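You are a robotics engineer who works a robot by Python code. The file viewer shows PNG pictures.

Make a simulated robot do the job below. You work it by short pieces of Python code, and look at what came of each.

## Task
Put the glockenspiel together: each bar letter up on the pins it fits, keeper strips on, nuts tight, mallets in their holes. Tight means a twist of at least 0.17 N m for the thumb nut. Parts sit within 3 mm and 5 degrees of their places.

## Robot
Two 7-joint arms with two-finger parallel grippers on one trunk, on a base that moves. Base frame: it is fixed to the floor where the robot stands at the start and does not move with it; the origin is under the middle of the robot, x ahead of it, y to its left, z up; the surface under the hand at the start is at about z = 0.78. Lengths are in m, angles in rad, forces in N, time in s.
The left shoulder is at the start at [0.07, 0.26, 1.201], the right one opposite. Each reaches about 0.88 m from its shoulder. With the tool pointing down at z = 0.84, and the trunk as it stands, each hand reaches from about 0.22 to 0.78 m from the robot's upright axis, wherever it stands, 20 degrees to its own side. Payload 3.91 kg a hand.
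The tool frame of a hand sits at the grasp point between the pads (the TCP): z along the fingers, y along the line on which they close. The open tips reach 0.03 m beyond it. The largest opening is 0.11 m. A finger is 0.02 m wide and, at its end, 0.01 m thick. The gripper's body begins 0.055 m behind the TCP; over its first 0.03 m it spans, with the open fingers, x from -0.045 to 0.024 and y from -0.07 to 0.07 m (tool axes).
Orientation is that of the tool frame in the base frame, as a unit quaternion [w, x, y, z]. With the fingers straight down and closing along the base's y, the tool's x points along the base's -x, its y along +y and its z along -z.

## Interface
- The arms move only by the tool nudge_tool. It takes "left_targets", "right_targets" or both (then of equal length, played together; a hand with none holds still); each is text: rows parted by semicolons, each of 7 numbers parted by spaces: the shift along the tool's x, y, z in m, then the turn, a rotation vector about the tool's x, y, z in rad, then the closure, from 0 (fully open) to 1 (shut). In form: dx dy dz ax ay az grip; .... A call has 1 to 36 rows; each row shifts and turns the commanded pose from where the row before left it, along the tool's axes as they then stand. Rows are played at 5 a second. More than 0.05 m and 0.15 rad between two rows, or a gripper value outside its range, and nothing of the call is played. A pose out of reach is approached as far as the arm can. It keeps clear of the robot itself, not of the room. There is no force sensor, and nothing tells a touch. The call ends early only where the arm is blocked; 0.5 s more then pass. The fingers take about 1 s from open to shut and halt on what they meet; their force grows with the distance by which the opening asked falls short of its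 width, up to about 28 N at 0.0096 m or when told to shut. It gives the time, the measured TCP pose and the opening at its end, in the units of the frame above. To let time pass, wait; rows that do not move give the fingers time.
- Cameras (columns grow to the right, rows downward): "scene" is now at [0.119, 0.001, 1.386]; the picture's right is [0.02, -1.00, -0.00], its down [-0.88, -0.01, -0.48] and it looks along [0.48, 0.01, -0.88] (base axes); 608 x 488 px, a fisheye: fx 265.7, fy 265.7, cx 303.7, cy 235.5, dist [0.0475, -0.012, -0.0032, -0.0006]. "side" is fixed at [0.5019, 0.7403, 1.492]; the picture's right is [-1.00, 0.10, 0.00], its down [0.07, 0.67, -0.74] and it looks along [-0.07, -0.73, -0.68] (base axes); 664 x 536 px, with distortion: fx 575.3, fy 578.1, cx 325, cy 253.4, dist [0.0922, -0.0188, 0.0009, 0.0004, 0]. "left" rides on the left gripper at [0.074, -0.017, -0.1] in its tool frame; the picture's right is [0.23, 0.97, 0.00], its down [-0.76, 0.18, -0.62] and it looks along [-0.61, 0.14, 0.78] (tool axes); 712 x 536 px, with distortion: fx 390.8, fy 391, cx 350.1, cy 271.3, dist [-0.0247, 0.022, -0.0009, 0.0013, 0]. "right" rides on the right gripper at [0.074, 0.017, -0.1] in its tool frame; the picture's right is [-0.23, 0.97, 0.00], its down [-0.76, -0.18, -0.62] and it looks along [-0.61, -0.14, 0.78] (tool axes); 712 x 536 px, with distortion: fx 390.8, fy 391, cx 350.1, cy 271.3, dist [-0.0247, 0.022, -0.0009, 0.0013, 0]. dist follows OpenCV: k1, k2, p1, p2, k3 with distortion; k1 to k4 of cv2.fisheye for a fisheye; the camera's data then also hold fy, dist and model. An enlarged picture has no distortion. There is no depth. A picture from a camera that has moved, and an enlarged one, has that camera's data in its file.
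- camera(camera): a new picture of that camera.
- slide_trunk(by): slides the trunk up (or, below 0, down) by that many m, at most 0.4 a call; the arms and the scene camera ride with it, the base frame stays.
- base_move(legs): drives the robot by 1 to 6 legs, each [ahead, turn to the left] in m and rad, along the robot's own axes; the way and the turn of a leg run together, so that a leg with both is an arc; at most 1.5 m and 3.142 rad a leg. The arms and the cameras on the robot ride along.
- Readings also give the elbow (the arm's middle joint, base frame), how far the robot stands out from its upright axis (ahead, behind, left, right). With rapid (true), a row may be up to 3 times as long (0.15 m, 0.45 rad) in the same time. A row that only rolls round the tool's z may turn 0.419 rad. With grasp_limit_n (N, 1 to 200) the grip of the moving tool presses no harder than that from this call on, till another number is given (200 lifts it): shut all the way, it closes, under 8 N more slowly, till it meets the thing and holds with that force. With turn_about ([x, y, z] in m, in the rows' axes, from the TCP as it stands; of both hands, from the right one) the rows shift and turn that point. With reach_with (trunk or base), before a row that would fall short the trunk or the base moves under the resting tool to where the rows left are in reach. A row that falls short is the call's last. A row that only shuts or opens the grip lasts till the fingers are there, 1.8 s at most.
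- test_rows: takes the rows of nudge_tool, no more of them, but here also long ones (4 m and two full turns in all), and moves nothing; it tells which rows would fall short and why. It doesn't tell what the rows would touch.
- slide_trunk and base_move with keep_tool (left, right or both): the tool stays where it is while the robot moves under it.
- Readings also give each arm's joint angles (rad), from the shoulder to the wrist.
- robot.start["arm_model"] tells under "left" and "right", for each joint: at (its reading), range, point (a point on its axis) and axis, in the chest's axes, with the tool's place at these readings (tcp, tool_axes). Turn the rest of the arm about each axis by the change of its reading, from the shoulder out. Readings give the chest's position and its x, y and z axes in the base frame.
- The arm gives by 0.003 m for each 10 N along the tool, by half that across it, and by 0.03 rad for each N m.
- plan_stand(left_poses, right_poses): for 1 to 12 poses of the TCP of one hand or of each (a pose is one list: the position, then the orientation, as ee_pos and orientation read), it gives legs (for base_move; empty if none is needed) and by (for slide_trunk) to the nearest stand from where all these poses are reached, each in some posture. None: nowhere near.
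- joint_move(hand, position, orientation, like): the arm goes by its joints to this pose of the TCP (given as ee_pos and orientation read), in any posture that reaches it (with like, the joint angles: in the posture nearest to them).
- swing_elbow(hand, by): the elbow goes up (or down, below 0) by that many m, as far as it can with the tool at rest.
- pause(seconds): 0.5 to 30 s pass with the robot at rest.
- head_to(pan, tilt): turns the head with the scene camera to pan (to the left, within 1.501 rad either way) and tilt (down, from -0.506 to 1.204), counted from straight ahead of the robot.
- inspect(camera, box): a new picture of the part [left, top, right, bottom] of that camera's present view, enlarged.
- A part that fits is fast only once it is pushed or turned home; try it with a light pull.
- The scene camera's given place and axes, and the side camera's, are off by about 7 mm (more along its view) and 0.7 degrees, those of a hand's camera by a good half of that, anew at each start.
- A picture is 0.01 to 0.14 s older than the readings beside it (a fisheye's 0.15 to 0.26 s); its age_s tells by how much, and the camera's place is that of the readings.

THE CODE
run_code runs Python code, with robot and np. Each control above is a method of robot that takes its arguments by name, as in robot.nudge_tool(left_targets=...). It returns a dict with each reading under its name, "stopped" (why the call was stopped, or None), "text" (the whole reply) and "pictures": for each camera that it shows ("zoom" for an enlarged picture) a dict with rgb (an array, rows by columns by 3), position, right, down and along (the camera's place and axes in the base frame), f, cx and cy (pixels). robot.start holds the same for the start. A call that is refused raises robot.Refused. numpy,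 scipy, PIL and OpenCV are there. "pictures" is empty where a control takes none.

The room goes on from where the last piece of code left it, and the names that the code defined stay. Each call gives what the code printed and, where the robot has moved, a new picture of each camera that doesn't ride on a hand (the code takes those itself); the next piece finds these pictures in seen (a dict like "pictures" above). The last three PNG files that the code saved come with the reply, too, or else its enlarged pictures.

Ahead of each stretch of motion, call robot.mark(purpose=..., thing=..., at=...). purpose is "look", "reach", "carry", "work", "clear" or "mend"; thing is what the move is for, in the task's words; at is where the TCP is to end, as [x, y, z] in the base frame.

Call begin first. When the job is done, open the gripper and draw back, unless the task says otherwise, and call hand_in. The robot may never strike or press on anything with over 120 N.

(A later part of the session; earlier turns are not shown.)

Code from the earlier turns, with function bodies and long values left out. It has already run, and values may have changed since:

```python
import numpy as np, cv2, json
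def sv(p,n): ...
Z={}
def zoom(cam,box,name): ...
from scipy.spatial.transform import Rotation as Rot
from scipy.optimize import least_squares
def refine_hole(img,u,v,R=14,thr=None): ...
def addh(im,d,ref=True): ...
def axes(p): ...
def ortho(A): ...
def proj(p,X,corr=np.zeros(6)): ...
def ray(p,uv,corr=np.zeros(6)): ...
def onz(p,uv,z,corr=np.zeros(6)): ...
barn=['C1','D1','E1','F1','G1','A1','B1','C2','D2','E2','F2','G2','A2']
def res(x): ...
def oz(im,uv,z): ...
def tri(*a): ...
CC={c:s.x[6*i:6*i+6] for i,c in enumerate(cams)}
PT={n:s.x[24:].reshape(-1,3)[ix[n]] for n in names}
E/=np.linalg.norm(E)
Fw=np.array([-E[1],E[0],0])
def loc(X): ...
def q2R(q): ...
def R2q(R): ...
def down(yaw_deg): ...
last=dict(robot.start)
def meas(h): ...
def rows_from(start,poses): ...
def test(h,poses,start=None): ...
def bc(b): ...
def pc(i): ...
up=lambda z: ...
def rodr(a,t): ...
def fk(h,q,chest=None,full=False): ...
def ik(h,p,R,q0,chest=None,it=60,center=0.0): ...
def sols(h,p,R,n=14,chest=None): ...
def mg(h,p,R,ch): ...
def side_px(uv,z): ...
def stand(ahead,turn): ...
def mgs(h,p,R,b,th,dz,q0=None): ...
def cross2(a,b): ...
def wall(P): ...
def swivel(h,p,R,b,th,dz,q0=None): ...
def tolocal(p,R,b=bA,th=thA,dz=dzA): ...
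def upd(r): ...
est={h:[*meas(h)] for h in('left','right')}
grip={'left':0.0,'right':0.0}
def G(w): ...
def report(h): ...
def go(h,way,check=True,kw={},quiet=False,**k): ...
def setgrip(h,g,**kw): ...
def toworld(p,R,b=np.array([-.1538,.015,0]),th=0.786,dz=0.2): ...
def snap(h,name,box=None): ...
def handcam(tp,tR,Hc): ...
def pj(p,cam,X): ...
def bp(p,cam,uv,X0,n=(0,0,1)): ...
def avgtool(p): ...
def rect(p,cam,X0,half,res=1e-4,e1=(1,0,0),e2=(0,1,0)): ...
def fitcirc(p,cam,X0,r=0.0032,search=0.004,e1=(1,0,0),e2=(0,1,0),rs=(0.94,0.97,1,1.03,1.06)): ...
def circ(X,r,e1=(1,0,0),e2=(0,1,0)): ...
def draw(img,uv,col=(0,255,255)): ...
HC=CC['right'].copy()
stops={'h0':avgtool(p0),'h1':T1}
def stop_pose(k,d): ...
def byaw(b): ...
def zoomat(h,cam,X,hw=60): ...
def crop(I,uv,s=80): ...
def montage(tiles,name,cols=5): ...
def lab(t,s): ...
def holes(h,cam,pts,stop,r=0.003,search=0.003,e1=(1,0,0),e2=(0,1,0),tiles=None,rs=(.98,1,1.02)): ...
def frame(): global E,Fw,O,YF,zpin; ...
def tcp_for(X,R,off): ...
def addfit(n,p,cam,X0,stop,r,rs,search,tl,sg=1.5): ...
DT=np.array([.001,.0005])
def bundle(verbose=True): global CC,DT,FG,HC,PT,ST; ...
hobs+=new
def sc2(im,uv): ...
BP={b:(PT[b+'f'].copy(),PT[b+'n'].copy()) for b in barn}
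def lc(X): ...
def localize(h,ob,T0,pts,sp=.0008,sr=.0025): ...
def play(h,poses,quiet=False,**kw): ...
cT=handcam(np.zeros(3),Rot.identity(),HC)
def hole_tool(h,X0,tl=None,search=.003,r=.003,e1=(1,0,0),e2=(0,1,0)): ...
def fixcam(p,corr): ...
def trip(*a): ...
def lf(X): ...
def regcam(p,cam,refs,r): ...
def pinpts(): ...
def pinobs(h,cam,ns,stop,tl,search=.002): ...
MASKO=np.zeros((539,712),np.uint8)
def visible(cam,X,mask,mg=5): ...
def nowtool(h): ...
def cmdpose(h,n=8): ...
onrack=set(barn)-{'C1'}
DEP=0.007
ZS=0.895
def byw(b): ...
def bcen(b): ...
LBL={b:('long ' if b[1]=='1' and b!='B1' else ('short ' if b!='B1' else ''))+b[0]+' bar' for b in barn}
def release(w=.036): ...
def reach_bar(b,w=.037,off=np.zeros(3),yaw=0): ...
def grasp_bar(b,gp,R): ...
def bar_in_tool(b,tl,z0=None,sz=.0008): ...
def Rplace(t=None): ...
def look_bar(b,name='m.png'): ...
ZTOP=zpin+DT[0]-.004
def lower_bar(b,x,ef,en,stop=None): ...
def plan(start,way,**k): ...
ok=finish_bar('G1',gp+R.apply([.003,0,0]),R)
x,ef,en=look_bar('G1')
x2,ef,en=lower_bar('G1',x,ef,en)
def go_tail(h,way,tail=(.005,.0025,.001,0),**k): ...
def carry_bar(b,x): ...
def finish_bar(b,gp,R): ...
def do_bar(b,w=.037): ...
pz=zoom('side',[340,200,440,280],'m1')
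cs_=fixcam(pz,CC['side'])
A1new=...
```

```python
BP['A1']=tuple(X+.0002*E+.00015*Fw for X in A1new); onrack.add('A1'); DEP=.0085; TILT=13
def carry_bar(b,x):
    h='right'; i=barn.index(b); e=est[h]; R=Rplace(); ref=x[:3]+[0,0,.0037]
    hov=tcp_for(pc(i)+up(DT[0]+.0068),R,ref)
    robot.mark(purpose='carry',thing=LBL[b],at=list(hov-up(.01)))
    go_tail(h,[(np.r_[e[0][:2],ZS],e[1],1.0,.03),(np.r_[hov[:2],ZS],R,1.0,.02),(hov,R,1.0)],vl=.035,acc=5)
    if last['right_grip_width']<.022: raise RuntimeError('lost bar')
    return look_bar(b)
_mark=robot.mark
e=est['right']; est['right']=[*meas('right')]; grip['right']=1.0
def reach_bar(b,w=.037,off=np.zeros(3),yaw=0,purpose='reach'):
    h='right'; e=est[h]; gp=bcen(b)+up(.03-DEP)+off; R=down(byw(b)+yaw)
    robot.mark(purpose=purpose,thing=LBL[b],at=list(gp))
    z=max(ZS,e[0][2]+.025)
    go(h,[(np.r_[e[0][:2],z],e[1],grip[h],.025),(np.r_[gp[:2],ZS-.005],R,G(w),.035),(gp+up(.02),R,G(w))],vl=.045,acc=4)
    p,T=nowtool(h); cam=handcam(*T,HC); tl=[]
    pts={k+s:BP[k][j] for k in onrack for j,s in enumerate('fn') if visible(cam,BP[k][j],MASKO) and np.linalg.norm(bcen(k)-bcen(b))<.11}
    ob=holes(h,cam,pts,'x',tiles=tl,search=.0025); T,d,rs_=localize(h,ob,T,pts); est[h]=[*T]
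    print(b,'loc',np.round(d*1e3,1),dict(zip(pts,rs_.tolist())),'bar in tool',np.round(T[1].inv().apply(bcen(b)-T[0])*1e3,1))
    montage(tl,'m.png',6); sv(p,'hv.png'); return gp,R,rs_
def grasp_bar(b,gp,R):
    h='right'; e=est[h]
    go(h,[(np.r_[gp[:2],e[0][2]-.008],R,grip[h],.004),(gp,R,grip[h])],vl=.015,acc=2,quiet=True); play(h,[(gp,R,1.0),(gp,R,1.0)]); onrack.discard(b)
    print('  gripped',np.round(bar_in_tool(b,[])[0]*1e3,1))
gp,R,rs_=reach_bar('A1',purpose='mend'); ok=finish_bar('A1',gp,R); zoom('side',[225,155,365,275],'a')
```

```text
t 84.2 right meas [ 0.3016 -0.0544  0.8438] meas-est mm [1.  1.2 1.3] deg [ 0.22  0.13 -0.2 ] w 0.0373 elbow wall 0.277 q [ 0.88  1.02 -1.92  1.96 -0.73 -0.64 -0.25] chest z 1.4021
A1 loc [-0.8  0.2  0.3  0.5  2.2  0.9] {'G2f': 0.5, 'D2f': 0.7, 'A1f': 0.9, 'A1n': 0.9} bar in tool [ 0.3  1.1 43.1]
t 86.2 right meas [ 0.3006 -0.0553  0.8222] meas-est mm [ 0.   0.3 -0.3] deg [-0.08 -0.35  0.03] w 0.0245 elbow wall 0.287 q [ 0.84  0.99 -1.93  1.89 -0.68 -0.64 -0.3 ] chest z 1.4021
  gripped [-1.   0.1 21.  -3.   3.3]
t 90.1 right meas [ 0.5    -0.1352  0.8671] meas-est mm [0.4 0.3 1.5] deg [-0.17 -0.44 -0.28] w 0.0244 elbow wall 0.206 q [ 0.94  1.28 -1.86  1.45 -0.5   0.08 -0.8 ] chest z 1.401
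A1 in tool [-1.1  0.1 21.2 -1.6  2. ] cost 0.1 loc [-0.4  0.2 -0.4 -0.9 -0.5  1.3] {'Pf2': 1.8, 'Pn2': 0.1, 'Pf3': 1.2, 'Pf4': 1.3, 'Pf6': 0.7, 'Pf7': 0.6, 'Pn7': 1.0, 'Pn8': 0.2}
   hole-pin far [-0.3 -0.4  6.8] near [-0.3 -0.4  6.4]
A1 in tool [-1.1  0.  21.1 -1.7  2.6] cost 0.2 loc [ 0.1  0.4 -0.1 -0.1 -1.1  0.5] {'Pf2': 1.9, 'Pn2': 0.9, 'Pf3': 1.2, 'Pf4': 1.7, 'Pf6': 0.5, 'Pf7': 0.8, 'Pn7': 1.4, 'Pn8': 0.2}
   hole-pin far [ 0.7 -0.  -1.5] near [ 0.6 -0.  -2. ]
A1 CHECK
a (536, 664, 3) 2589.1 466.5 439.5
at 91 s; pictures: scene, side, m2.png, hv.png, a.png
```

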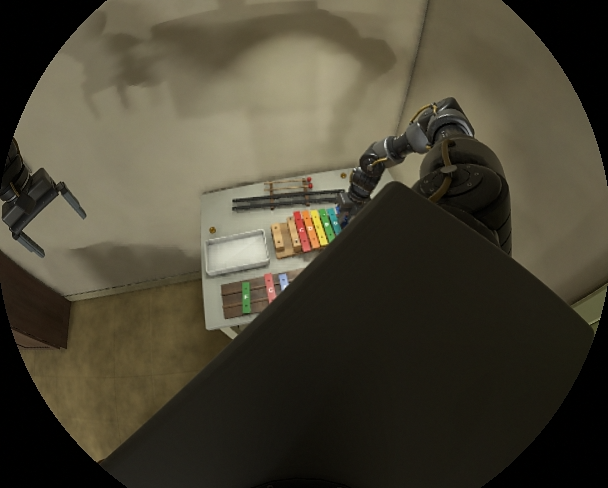

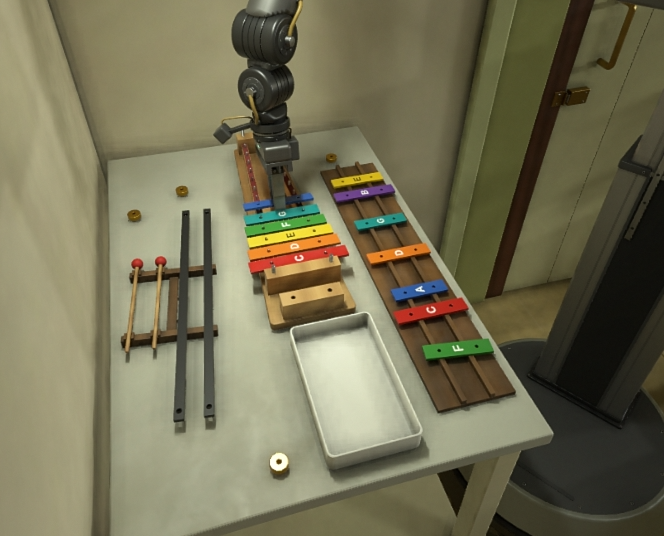

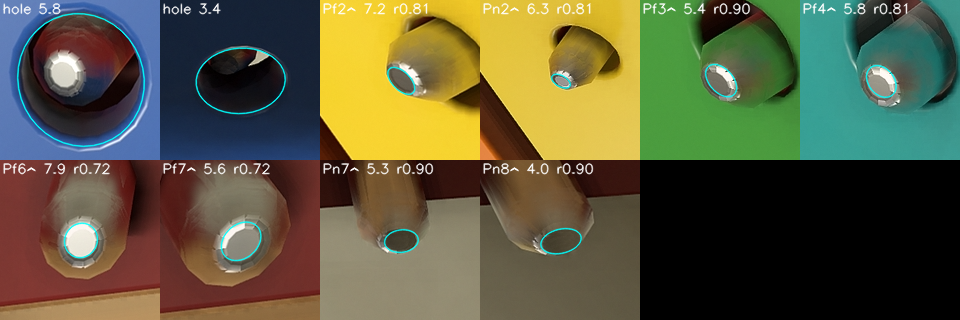

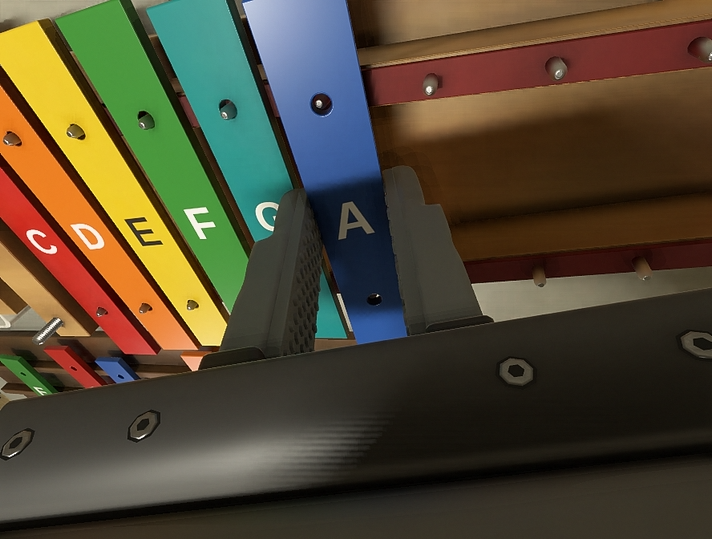

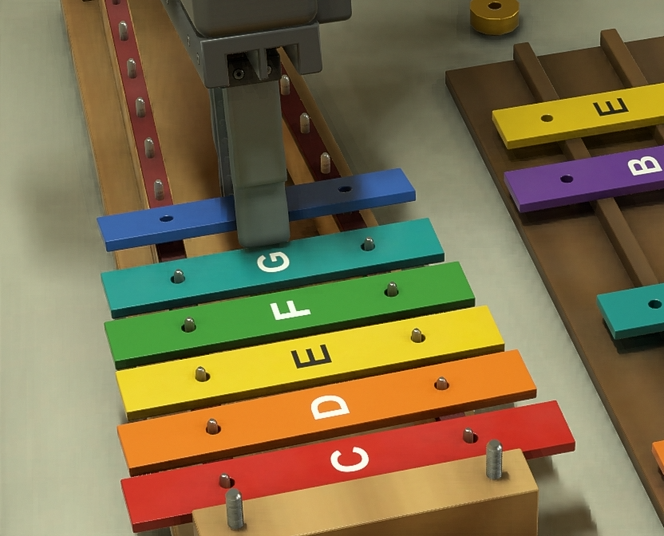

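```python
def lower_bar(b,x,ef,en,stop=None):
    h='right'; e=est[h]; i=barn.index(b); m=(ef+en)/2
    dyaw=((ef-en)@E)/np.linalg.norm(PT[b+'f']-PT[b+'n'])
    ref=x[:3]+[0,0,.0037]; refw=e[0]+e[1].apply(ref); R=Rot.from_euler('z',dyaw if abs(dyaw)>.004 else 0)*e[1]
    p1=tcp_for(refw-m*[1,1,0],R,ref); dz=(p1+R.apply([0,-.019,.03]))[2]-(ZTOP+.0002)
    go(h,[(p1-up(min(.003,max(0,m[2]-.003))),R,1.0,.0015),(p1-up(dz),R,1.0)],vl=.005,acc=2,quiet=True)
    return look_bar(b,'m2.png')
def finish_bar(b,gp,R):
    grasp_bar(b,gp,R); x,_,cost=bar_in_tool(b,[])
    if cost>5 or abs(x[2]-(.03-DEP))>.002: print(x,cost); raise RuntimeError('odd grip')
    x,ef,en=carry_bar(b,x); m=(ef+en)/2
    if np.abs(np.r_[ef[:2],en[:2]]).max()>.004 or abs(ef[2]-.0065)>.003: raise RuntimeError('far off')
    if np.hypot(*m[:2])>.0012:
        e=est['right']; q=e[0]-m+up(.0035); play('right',[((e[0]+q)/2-m*[.3,.3,0],e[1],1.),(q,e[1],1.)],quiet=True); x,ef,en=look_bar(b)
    x2,ef,en=lower_bar(b,x,ef,en)
    ok=np.abs(x2-x)[:3].max()<.0006 and abs(x2[4]-x[4])<.012 and np.abs(np.r_[ef[:2],en[:2]]).max()<.0013 and max(ef[2],en[2])<-.0012
    print(b,'ENGAGED' if ok else 'CHECK'); return ok
ok=do_bar('B1'); zoom('side',[225,145,365,265],'a')
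```

```text
t 94.5 right meas [ 0.3243 -0.192   0.844 ] meas-est mm [ 0.  -0.5  1.5] deg [0.08 0.35 0.36] w 0.0363 elbow wall 0.182 q [ 0.78  1.32 -2.03  1.92 -0.38 -0.5  -0.66] chest z 1.4015
B1 loc [ 0.3  0.4  0.1 -1.5  1.6  0.1] {'E2f': 0.7, 'G2f': 0.7, 'G2n': 0.5, 'B1f': 1.9, 'B1n': 0.5} bar in tool [ 1.2 -0.8 42.5]
t 96.6 right meas [ 0.325  -0.1912  0.8229] meas-est mm [0.7 0.3 0.4] deg [-0.   -0.   -0.09] w 0.0241 elbow wall 0.190 q [ 0.74  1.27 -2.03  1.86 -0.33 -0.49 -0.66] chest z 1.4015
  gripped [-0.5  0.  21.6 -1.3 -0.7]
t 100.3 right meas [ 0.5057 -0.1656  0.8665] meas-est mm [1.1 0.7 0.4] deg [-0.05 -0.44 -0.17] w 0.0241 elbow wall 0.197 q [ 0.94  1.31 -1.9   1.41 -0.46  0.14 -0.83] chest z 1.401
B1 in tool [-0.7  0.  21.8 -1.1 -2.1] cost 0.1 loc [-0.1  0.4 -0.6 -1.1  1.3 -1.1] {'Pf3': 1.7, 'Pn3': 0.4, 'Pf4': 1.7, 'Pf5': 1.5, 'Pf7': 1.1, 'Pf8': 1.7, 'Pn8': 0.5, 'Pf9': 3.5, 'Pn9': 0.7}
   hole-pin far [-0.2  0.5  6.8] near [-0.4  0.6  6.3]
B1 in tool [-0.7  0.  22.  -2.3 -3.5] cost 0.3 loc [-0.1  1.1 -0.5 -2.   0.4 -1.5] {'Pf3': 0.8, 'Pn3': 0.5, 'Pf4': 1.3, 'Pf5': 2.5, 'Pf7': 1.3, 'Pf8': 3.0, 'Pn8': 1.0, 'Pn9': 0.4}
   hole-pin far [-0.  -0.1 -3.1] near [-0.3 -0.1 -3.9]
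B1 ENGAGED
a (536, 664, 3) 2591.0 466.5 484.3
at 102 s; pictures: scene, side, m2.png, hv.png, a.png
```

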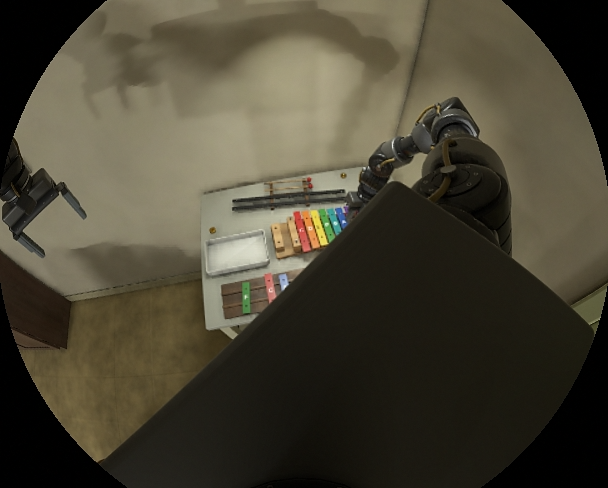

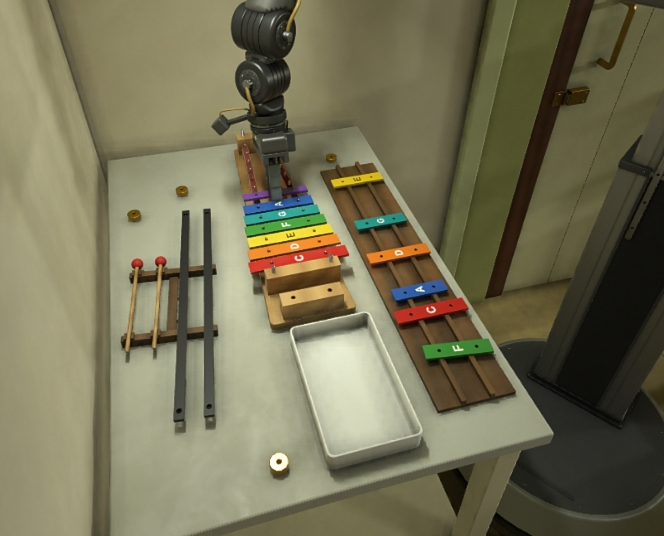

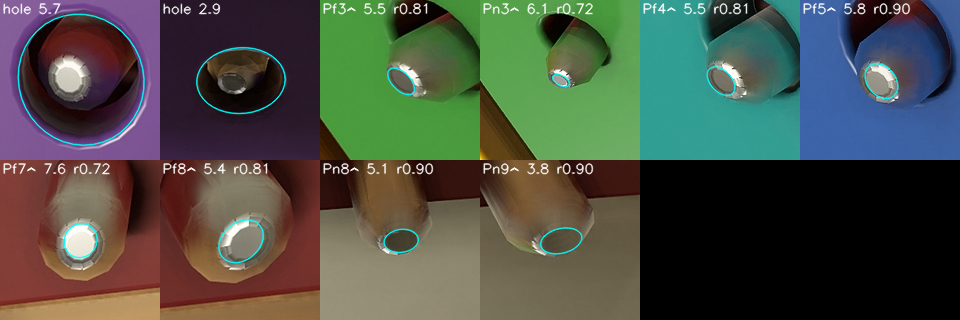

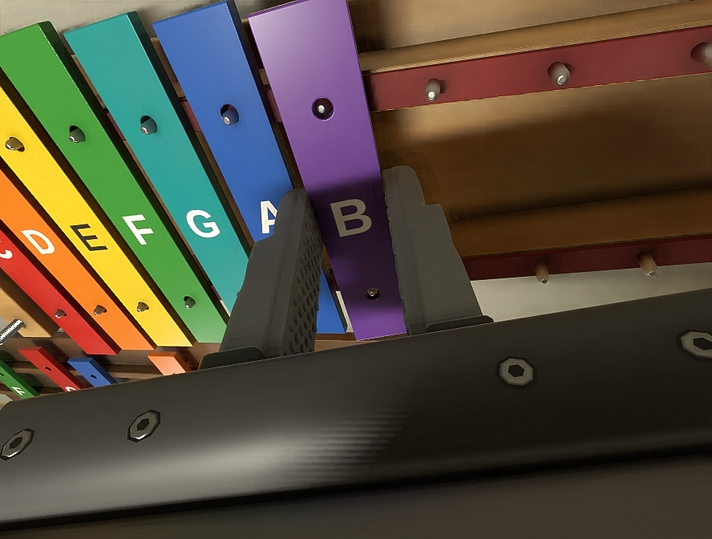

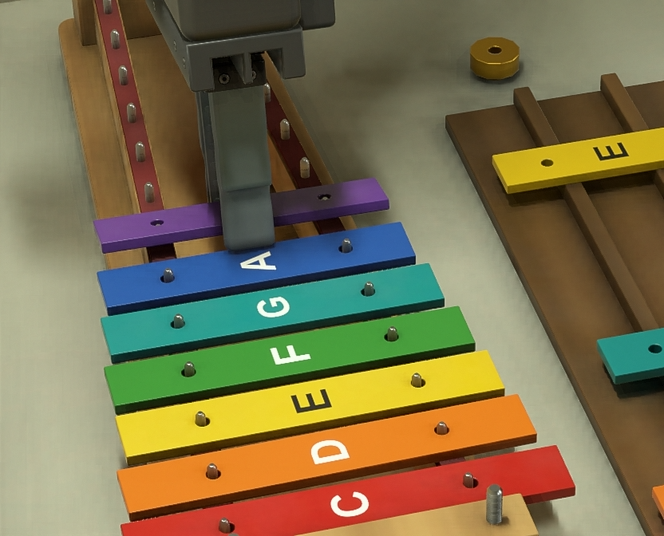

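```python
ok=do_bar('C2')
if ok: ok=do_bar('D2')
zoom('side',[225,135,365,255],'a')
```

```text
t 105.6 right meas [0.2635 0.1318 0.8441] meas-est mm [-2.3 -0.2  1.7] deg [0.07 0.47 0.4 ] w 0.0362 elbow wall 0.462 q [ 1.01  0.54 -1.85  1.73 -1.05 -0.55  0.14] chest z 1.4007
C2 loc [ 0.6 -0.3  0.4  2.6  1.1  0.3] {'F2f': 1.0, 'F2n': 1.5, 'A2f': 1.1, 'C2f': 1.4, 'C2n': 0.8} bar in tool [ 1.7  0.  43.4]
t 107.6 right meas [0.2668 0.1315 0.8249] meas-est mm [ 1.  -0.5  2.5] deg [ 0.03 -0.34  0.06] w 0.0242 elbow wall 0.465 q [ 0.99  0.52 -1.88  1.66 -0.99 -0.55  0.1 ] chest z 1.4024
  gripped [ 0.   0.1 22.4  0.8 -5.8]
t 112.5 right meas [ 0.5103 -0.1979  0.8708] meas-est mm [ 0.8 -0.9  3.9] deg [-0.29 -0.37  0.07] w 0.0242 elbow wall 0.180 q [ 0.85  1.35 -1.83  1.37 -0.45  0.19 -0.89] chest z 1.4022
C2 in tool [-0.1  0.2 22.5  0.9 -6.6] cost 1.2 loc [-1.   0.6 -1.1 -0.5  0.4 -1.2] {'Pf4': 2.1, 'Pn4': 1.1, 'Pf5': 1.4, 'Pf6': 1.5, 'Pf8': 1.2, 'Pf9': 2.6, 'Pn9': 1.5, 'Pf10': 2.9, 'Pn10': 5.1}
   hole-pin far [ 1.3 -1.4  8.7] near [ 1.1 -1.4  7.9]
C2 in tool [-0.1  0.1 22.5 -0.6 -6.6] cost 1.2 loc [-0.2  0.5 -0.1  0.2  0.5 -0.8] {'Pf4': 2.2, 'Pn4': 1.2, 'Pf5': 1.5, 'Pf6': 1.9, 'Pf8': 1.8, 'Pf9': 2.5, 'Pn9': 2.0, 'Pf10': 3.5, 'Pn10': 4.8}
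   hole-pin far [ 0.2 -0.3  3.3] near [ 0.1 -0.3  2.4]
C2 in tool [-0.1  0.1 22.5  2.3 -6.6] cost 1.2 loc [-0.2  1.1 -0.1 -0.6 -2.  -1.2] {'Pf4': 2.1, 'Pn4': 0.4, 'Pf5': 1.1, 'Pf6': 1.6, 'Pf8': 0.7, 'Pf9': 2.9, 'Pn9': 1.1, 'Pn10': 0.4}
   hole-pin far [ 0.  -0.1 -3.3] near [-0.3 -0.1 -4.3]
C2 ENGAGED
t 118.0 right meas [ 0.2906 -0.0055  0.8436] meas-est mm [-0.3  1.2  1.1] deg [ 0.42  0.5  -0.22] w 0.0363 elbow wall 0.325 q [ 0.93  0.9  -1.91  1.93 -0.84 -0.64 -0.11] chest z 1.4005
D2 loc [ 0.5 -0.   0.2 -0.3  0.6  0.8] {'A2f': 0.2, 'A2n': 0.7, 'G2f': 0.1, 'G2n': 0.2, 'D2f': 1.0, 'D2n': 0.6} bar in tool [-0.   1.2 42.1]
t 120.2 right meas [ 0.292  -0.0077  0.8233] meas-est mm [ 1.1 -1.   0.8] deg [-0.   -0.    0.35] w 0.0241 elbow wall 0.330 q [ 0.9   0.87 -1.92  1.86 -0.79 -0.64 -0.16] chest z 1.4005
  gripped [-1.4  0.  21.6 -1.4 -0.8]
t 124.7 right meas [ 0.5161 -0.226   0.8693] meas-est mm [-0.2  1.1  3.1] deg [-0.4  -0.38  0.07] w 0.0241 elbow wall 0.179 q [ 0.85  1.37 -1.86  1.31 -0.43  0.26 -0.93] chest z 1.4007
D2 in tool [-1.6  0.  21.8 -1.2 -2.3] cost 0.1 loc [ 0.4  0.  -1.4 -0.1  0.7  1.3] {'Pf5': 2.1, 'Pn5': 1.1, 'Pf6': 1.6, 'Pf7': 1.9, 'Pf9': 1.3, 'Pf10': 2.2, 'Pn10': 1.4, 'Pf11': 3.2, 'Pn11': 5.4}
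   hole-pin far [-0.8 -0.1  8.9] near [-0.5 -0.1  8.4]
D2 in tool [-1.4 -0.  21.6  0.1 -0.8] cost 0.0 loc [-0.6  0.4 -0.2  0.8 -1.3 -0.9] {'Pf5': 2.3, 'Pn5': 0.3, 'Pf6': 1.3, 'Pf7': 1.9, 'Pf9': 0.9, 'Pf10': 2.6, 'Pn10': 1.2, 'Pn11': 0.6}
   hole-pin far [ 0.4  0.6 -2.9] near [ 0.4  0.6 -3.3]
D2 ENGAGED
a (536, 664, 3) 2592.7 466.6 529.2
at 126 s; pictures: scene, side, m2.png, hv.png, a.png
```

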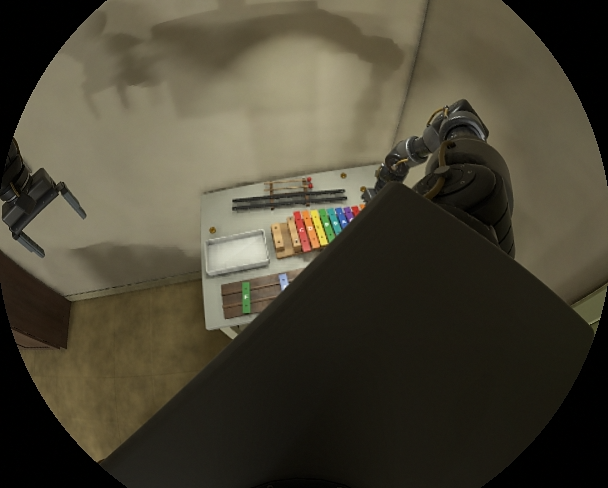

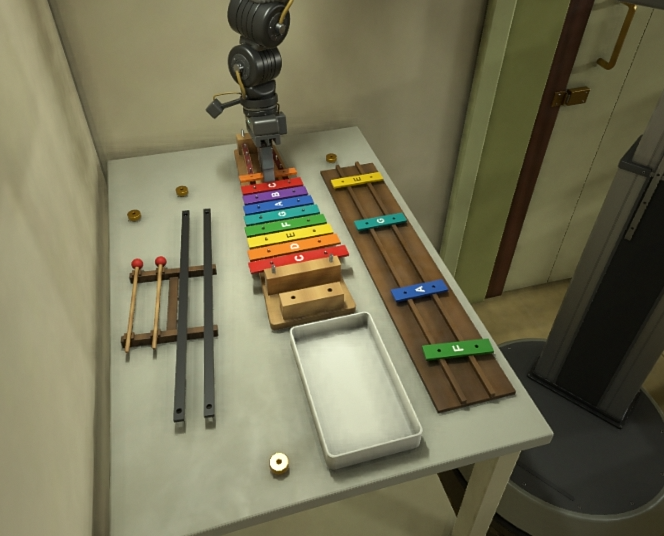

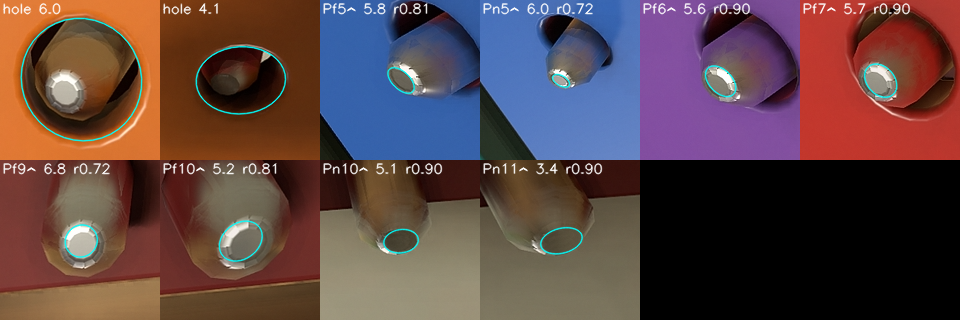

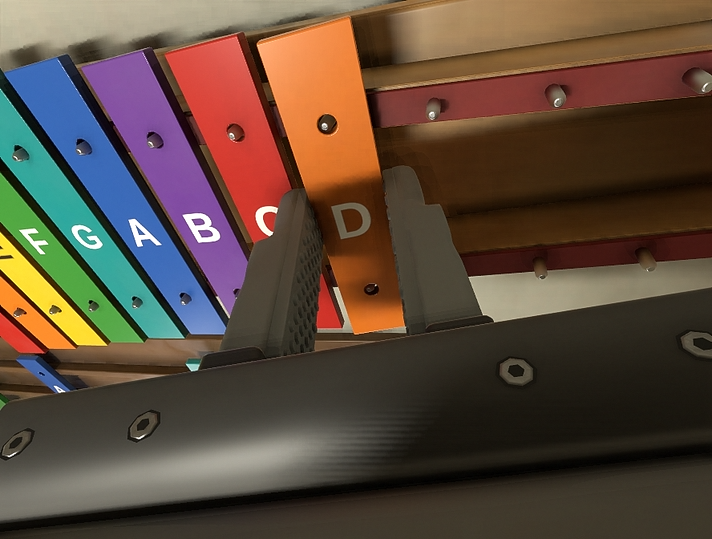

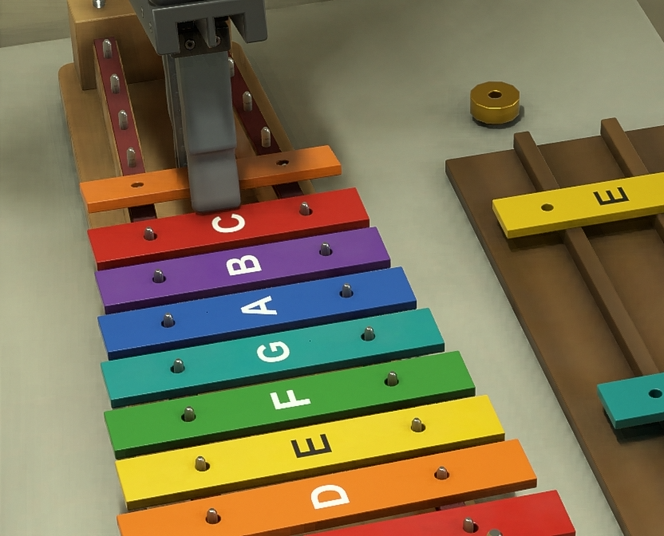

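```python
ok=do_bar('E2')
if ok:
    release(); u=(BP['F2'][0]-BP['F2'][1]); u/=np.linalg.norm(u)
    gp,R,rs_=reach_bar('F2',off=u*.007); HOFF=np.array([-.007,0,0]); ok=finish_bar('F2',gp,R); HOFF=np.zeros(3)
zoom('side',[225,125,365,245],'a')
```

```text
t 129.7 right meas [ 0.3355 -0.2379  0.8442] meas-est mm [ 2.9 -0.1  1.7] deg [ 0.33  0.14 -0.04] w 0.0362 elbow wall 0.161 q [ 0.74  1.39 -2.07  1.86 -0.26 -0.4  -0.77] chest z 1.4025
E2 loc [-0.  -0.2 -0.2 -0.1 -0.1  0.1] {'E2f': 0.1, 'E2n': 0.1} bar in tool [-1.8 -1.  42. ]
t 131.7 right meas [ 0.3327 -0.239   0.8233] meas-est mm [ 0.1 -1.2  0.8] deg [-0.13  0.22  0.08] w 0.0243 elbow wall 0.171 q [ 0.7   1.33 -2.07  1.8  -0.23 -0.4  -0.76] chest z 1.4025
  gripped [-0.2 -0.  21.4 -1.7  0.8]
t 135.8 right meas [ 0.5194 -0.2581  0.8653] meas-est mm [-1.  -0.2 -0.6] deg [-0.44  0.05  0.35] w 0.0243 elbow wall 0.175 q [ 0.8   1.37 -1.87  1.23 -0.38  0.34 -0.96] chest z 1.4025
E2 in tool [-0.1 -0.  21.4 -1.7  0.8] cost 0.0 loc [ 0.2  1.2  0.2  2.7 -1.  -1.1] {'Pf6': 0.3, 'Pn6': 1.4, 'Pf7': 1.2, 'Pf8': 1.1, 'Pf10': 1.5, 'Pf11': 3.4, 'Pn11': 0.8, 'Pf12': 2.8, 'Pn12': 0.3}
   hole-pin far [-0.8 -1.   5.7] near [-0.4 -1.   5.7]
E2 in tool [-0.1 -0.  21.4 -1.7  0.8] cost 0.0 loc [-0.2  0.7  0.8 -1.6 -1.6 -0. ] {'Pf6': 2.3, 'Pn6': 0.8, 'Pf7': 1.5, 'Pf8': 1.9, 'Pf10': 1.3, 'Pf11': 0.4, 'Pn11': 2.3, 'Pn12': 3.9}
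   hole-pin far [ 0.6 -1.  -2.3] near [ 0.5 -1.  -2.3]
E2 ENGAGED
t 141.5 right meas [0.2519 0.2122 0.845 ] meas-est mm [0.6 0.4 2.5] deg [ 0.12 -0.11  0.02] w 0.0365 elbow wall 0.533 q [ 1.05  0.34 -1.82  1.51 -1.1  -0.47  0.29] chest z 1.4012
F2 loc [ 0.1  0.3 -0.   0.1 -0.  -0. ] {'F2f': 0.0, 'F2n': 0.0} bar in tool [-7.4  0.1 43.5]
t 143.6 right meas [0.2531 0.2125 0.8225] meas-est mm [1.8 0.7 0. ] deg [0.22 0.58 0.13] w 0.0244 elbow wall 0.533 q [ 1.01  0.33 -1.83  1.44 -1.04 -0.45  0.22] chest z 1.4012
  gripped [-8.1  0.  22.  -6.4 -3.5]
t 149.4 right meas [ 0.5339 -0.2869  0.8636] meas-est mm [ 0.2  0.1 -2.9] deg [-0.23  0.23 -0.09] w 0.0244 elbow wall 0.175 q [ 0.76  1.35 -1.88  1.1  -0.35  0.46 -0.98] chest z 1.4016
F2 in tool [-8.3  0.1 22.2 -8.  -5.2] cost 0.7 loc [-0.6  0.3 -0.4 -0.1  1.5 -0.2] {'Pf7': 1.3, 'Pn7': 0.3, 'Pf8': 1.4, 'Pf9': 0.3, 'Pf11': 2.4, 'Pf12': 3.2, 'Pn12': 0.6}
   hole-pin far [-0.3 -0.6  3.9] near [-0.  -0.6  3.9]
F2 in tool [-8.3 -0.  22.1 -4.6 -4.4] cost 0.5 loc [ 0.5  0.3 -0.1  0.3  2.7  0.3] {'Pf7': 0.2, 'Pn7': 0.5, 'Pf8': 0.9, 'Pf9': 0.9, 'Pf11': 2.3, 'Pf12': 3.0, 'Pn12': 1.4}
   hole-pin far [-0.7  0.3 -3.8] near [-0.5  0.3 -3.6]
F2 ENGAGED
a (536, 664, 3) 2594.5 466.7 573.7
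at 150 s; pictures: scene, side, m2.png, hv.png, a.png
```

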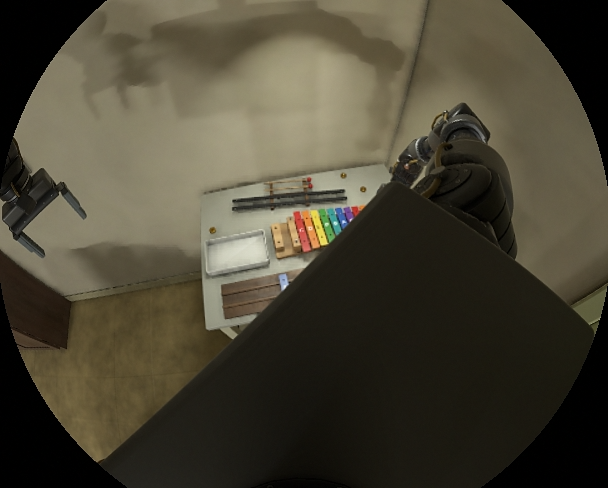

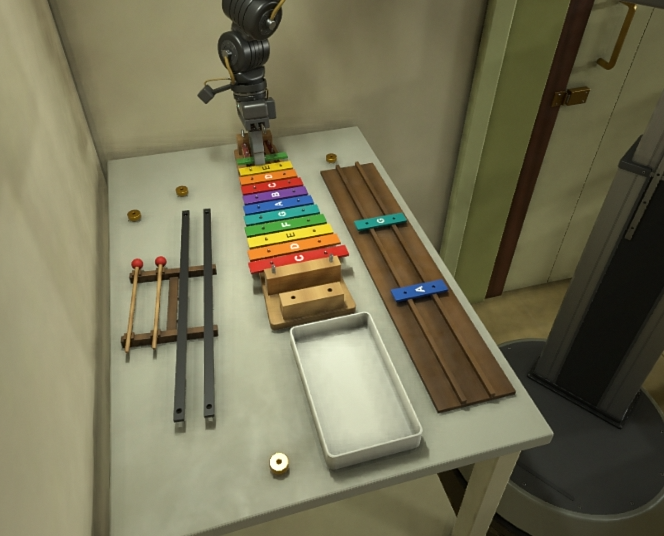

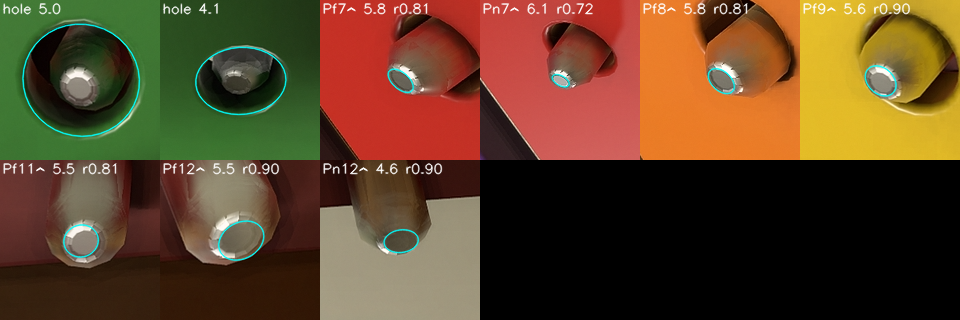

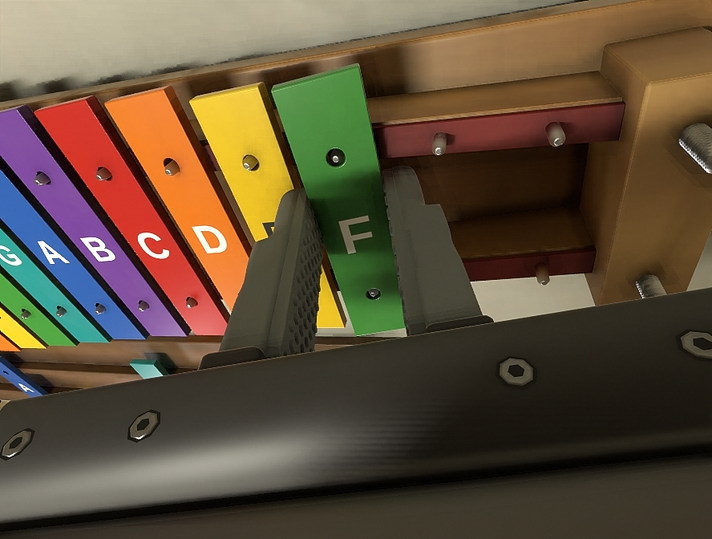

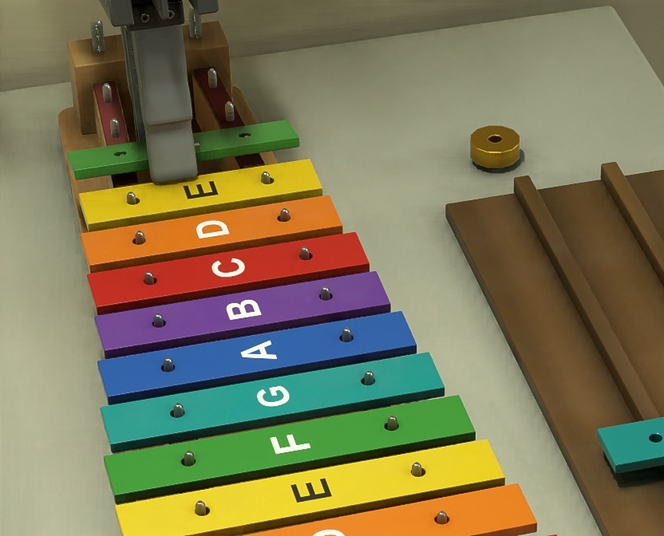

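```python
ok=do_bar('G2'); zoom('side',[225,120,345,220],'a')
```

```text
t 154.5 right meas [ 0.3097 -0.0994  0.8445] meas-est mm [ 2.1 -0.3  2. ] deg [ 0.25 -0.21 -0.24] w 0.0364 elbow wall 0.240 q [ 0.84  1.13 -1.94  1.96 -0.62 -0.62 -0.39] chest z 1.4017
G2 loc [ 0.6  0.5 -0.1  0.2 -0.  -0.8] {'G2f': 0.2, 'G2n': 0.3} bar in tool [-2.1  0.1 42.7]
t 156.7 right meas [ 0.307  -0.1003  0.8218] meas-est mm [-0.6 -1.2 -0.7] deg [ 0.24 -0.09  0.21] w 0.0243 elbow wall 0.247 q [ 0.79  1.1  -1.94  1.9  -0.56 -0.61 -0.44] chest z 1.4017
  gripped [ 0.1 -0.  20.7  1.1  5.2]
t 161.3 right meas [ 0.5301 -0.3187  0.864 ] meas-est mm [-0.9  0.1 -1.3] deg [-0.31 -0.16  0.21] w 0.0243 elbow wall 0.174 q [ 0.78  1.37 -2.    1.06 -0.24  0.51 -0.94] chest z 1.3994
G2 in tool [ 0.1  0.  20.7  2.9  5.2] cost 0.8 loc [-0.1  1.5 -0.2 -2.2 -0.  -0.9] {'Pf8': 0.6, 'Pn8': 0.3, 'Pf9': 1.7, 'Pf10': 1.4, 'Pf12': 0.1}
   hole-pin far [-1.8 -0.5  4.3] near [-1.7 -0.5  4.5]
G2 in tool [ 0.1  0.  20.7  2.9  5.2] cost 0.8 loc [-0.5  0.8  0.2 -1.7  0.  -0.5] {'Pf8': 0.6, 'Pn8': 0.4, 'Pf9': 1.0, 'Pf10': 2.5, 'Pf12': 0.1}
   hole-pin far [0.1 0.1 3.8] near [0.2 0.1 4.1]
G2 in tool [ 0.1 -0.  20.7  1.1  5.2] cost 0.8 loc [-0.5  0.  -0.8 -4.1 -0.   0.1] {'Pf8': 0.4, 'Pn8': 0.5, 'Pf9': 1.2, 'Pf10': 2.2, 'Pf12': 0.2}
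   hole-pin far [ 0.6  0.1 -2.2] near [ 0.8  0.1 -1.9]
G2 ENGAGED
a (536, 664, 3) 3116.9 547.9 716.0
at 163 s; pictures: scene, side, m2.png, hv.png, a.png
```

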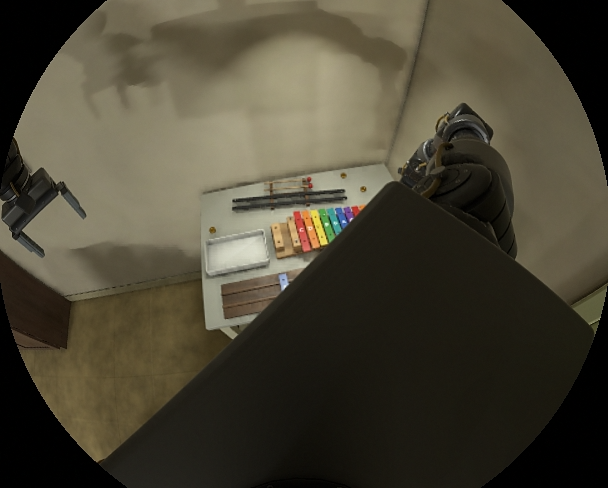

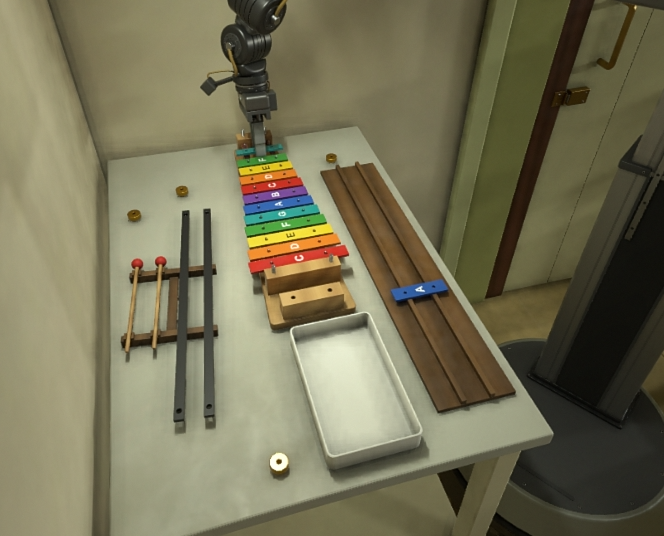

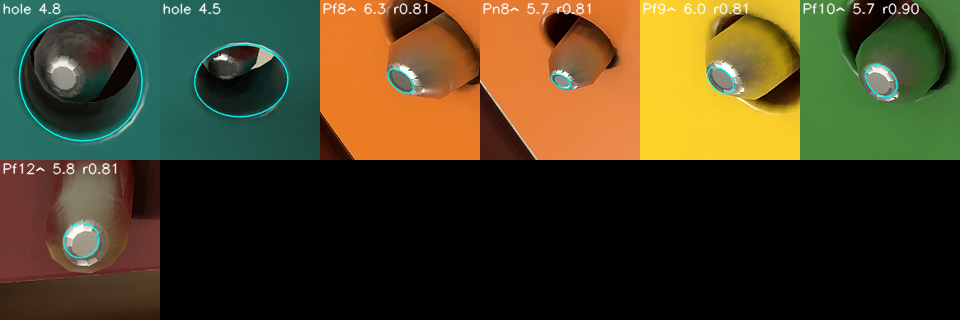

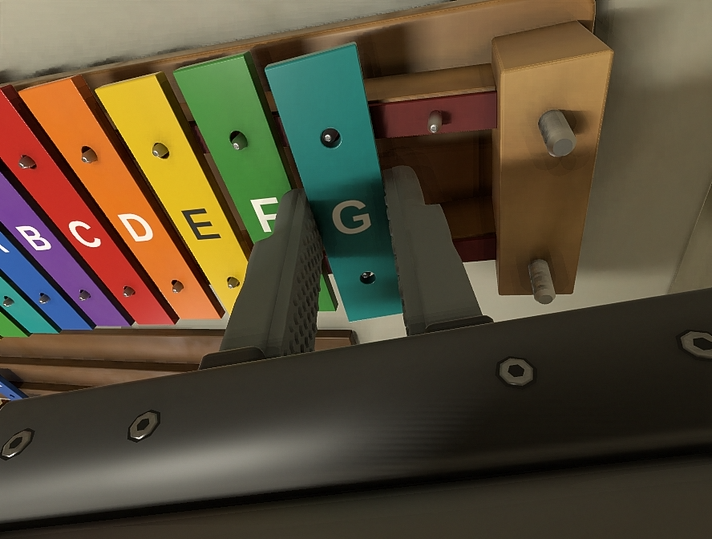

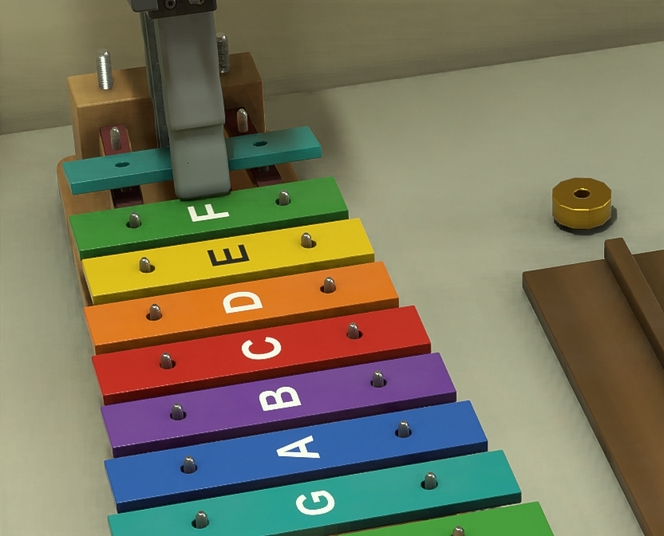

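```python
p,T=nowtool('right'); cam=handcam(*est['right'],HC); tl=[]; stops['g2']=T
ob=pinobs('right',cam,['Pf8','Pn8','Pn9','Pf9','Pf10','Pf12'],'g2',tl)
for n in ['SRf','SRn']:
    X0=PT[n]+up(DT[1]); ob.append(addfit(n+'^',zoomat('right',cam,X0),cam,X0,'g2',.002,(.95,1,1.05),.002,tl))
montage(tl,'m2.png',4); hobs+=[(o[0],o[1],o[2],o[3],2.5) for o in ob]
release()
b='A2'; e=est['right']; gp=bcen(b)+up(.03-.009); R=down(byw(b)+90)
robot.mark(purpose='reach',thing=LBL[b],at=list(gp))
go('right',[(np.r_[e[0][:2],ZS+.005],e[1],grip['right'],.025),(np.r_[gp[:2],ZS],R,G(.107),.035),(gp+up(.02),R,G(.107))],vl=.045,acc=4)
p,T=nowtool('right'); cam=handcam(*T,HC); tl=[]; pts={'A2f':BP[b][0],'A2n':BP[b][1]}
ob=holes('right',cam,pts,'x',tiles=tl,search=.003); T,d,rs_=localize('right',ob,T,pts); est['right']=[*T]; print(d*1e3,rs_,T[1].inv().apply(bcen(b)-T[0])); montage(tl,'m.png'); sv(p,'hv.png')
```

```text
t 167.9 right meas [0.2774 0.0875 0.8464] meas-est mm [3.2 1.7 4.4] deg [ 0.56  0.13 -0.13] w 0.1072 elbow wall 0.427 q [ 1.07  0.64 -1.99  1.83 -0.93 -0.56 -1.44] chest z 1.3994
[-0.5962  0.1812  0.6779  0.031   0.4907  0.2318] [0.3 0.4] [-0.0014 -0.0017  0.0461]
at 168 s; pictures: scene, side, m2.png, m.png, hv.png
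```

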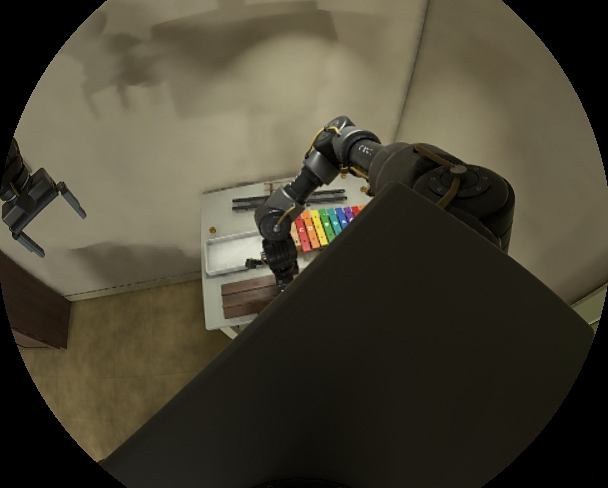

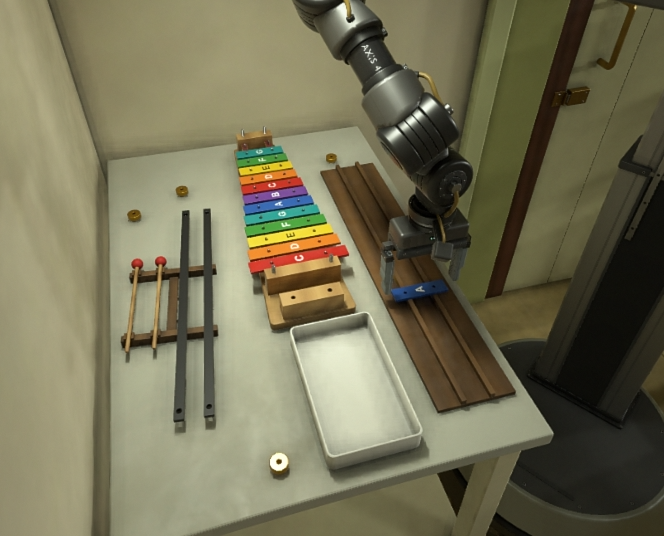

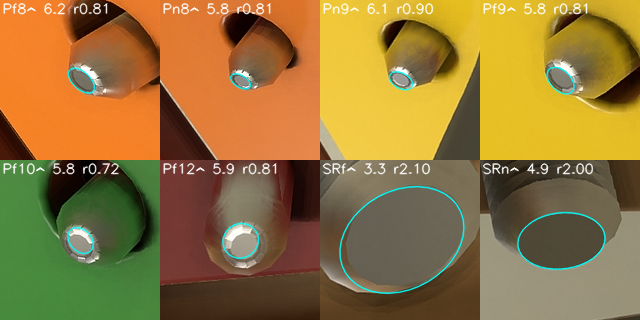

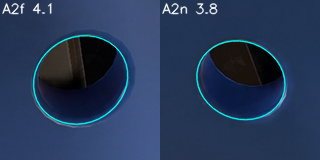

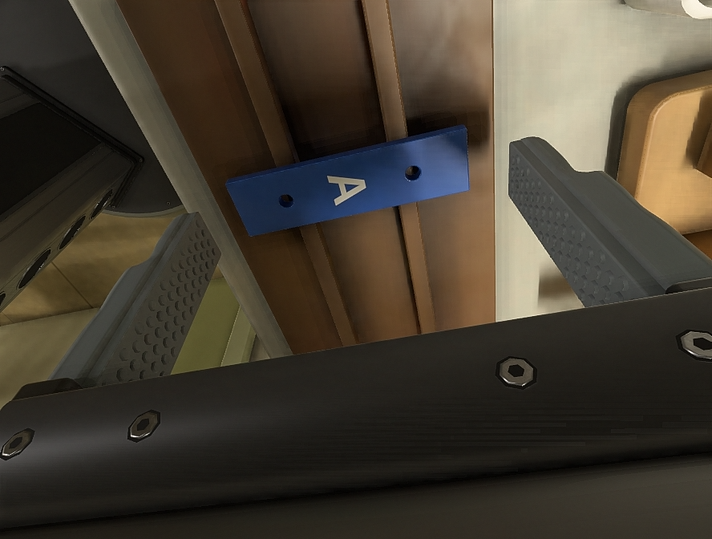

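```python
hobs=[o for o in hobs if not(o[0]=='g2' and o[2]=='SRf^')]
def barA(tl,z0=.021):
    s=np.linalg.norm(PT['A2f']-PT['A2n']); ob=[]
    for sg in (1,-1):
        X0=np.array([0,sg*s/2,z0]); p=zoomat('right',cT,X0); X,rr,sc=fitcirc(p,cT,X0,r=.003,search=.003,rs=(.98,1,1.02)); uv=pj(p,cT,X); ob.append((p,uv,sc))
        I=p['rgb'].copy(); draw(I,pj(p,cT,circ(X,rr))); tl.append(lab(crop(I,uv),'hole %.1f'%sc))
    def ends(x): u=np.array([-np.sin(x[3])*np.cos(x[4]),np.cos(x[3])*np.cos(x[4]),np.sin(x[4])]); return x[:3]+u*s/2,x[:3]-u*s/2
    def res(x): return np.r_[np.concatenate([(pj(o[0],cT,X)-o[1])/1.5 for o,X in zip(ob,ends(x))]),(x[2]-z0)/.0008,x[4]/.005]
    r=least_squares(res,[0,0,z0,0,0],x_scale=.001); return r.x,ends(r.x),r.cost
h='right'; e=est[h]
go(h,[(np.r_[gp[:2],e[0][2]-.008],R,grip[h],.004),(gp,R,grip[h])],vl=.015,acc=2); play(h,[(gp,R,G(.078)),(gp,R,G(.078))]); onrack.discard('A2')
x,_,c=barA([]); print(x*1e3,c); assert abs(x[2]-.021)<.002 and last['right_grip_width']>.088
R=down(YF+90); hov=tcp_for(pc(12)+up(DT[0]+.0105),R,x[:3]); e=est[h]; g=grip[h]
robot.mark(purpose='carry',thing=LBL['A2'],at=list(hov-up(.014)))
go_tail(h,[(np.r_[e[0][:2],ZS],e[1],g,.03),(np.r_[hov[:2],ZS],R,g,.02),(hov,R,g)],vl=.035,acc=5)
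def lookA(name):
    p,T=nowtool(h); cam=handcam(*T,HC); tl=[]; x,(hf,hn),cost=barA(tl)
    ob=pinobs(h,cam,['Pf11','Pn11','Pf10','Pn10'],'a2',tl); T2,d,rs_=localize(h,ob,T,pinpts()); est[h]=[*T2]; cam=handcam(*T2,HC)
    for n in ['SRf','SRn']:
        X0=PT[n]+up(DT[1]); ob.append(addfit(n+'^',zoomat(h,cam,X0),cam,X0,'a2',.002,(.95,1),.002,tl))
    ef=T2[0]+T2[1].apply(hf)-PT['Pf12']-up(DT[0]); en=T2[0]+T2[1].apply(hn)-PT['Pn12']-up(DT[0])
    print(np.round(x*1e3,1),cost,np.round(d*1e3,1),rs_,'hole top - pin',lf(ef),lf(en)); montage(tl,name,4); sv(p,'hv.png'); return x,ef,en,ob,T
x,ef,en,ob,Ta=lookA('m.png')
```

```text
t 169.1 right meas [0.2733 0.0858 0.8213] meas-est mm [-0.9 -0.  -0.7] deg [ 0.01 -0.16 -0.05] w 0.1072 elbow wall 0.434 q [ 1.02  0.61 -2.    1.75 -0.88 -0.57 -1.49] chest z 1.3994
t 170.1 right meas [0.2737 0.0852 0.8209] meas-est mm [-0.5 -0.6 -1.1] deg [ 0.01 -0.16 -0.05] w 0.092 elbow wall 0.433 q [ 1.02  0.61 -2.    1.75 -0.89 -0.57 -1.49] chest z 1.3994
[ 0.3307 -0.0469 20.6028  0.1593  0.2244] 0.13875692890842917
t 175.4 right meas [ 0.5338 -0.3435  0.8666] meas-est mm [-1.8  0.6  0.8] deg [ 0.01 -0.16  0.09] w 0.0782 elbow wall 0.181 q [ 0.93  1.36 -2.13  1.12 -0.39  0.29 -2.54] chest z 1.4017
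[  3.4   1.   19.2 -22.5   1. ] 2.838036957421051 [-0.4 -0.  -0.5 -0.4  0.1  0. ] [0.2 0.4 0.4] hole top - pin [-3.6 -0.8 11.8] [-2.4 -0.8 11.7]
at 175 s; pictures: scene, side, m.png, hv.png
```

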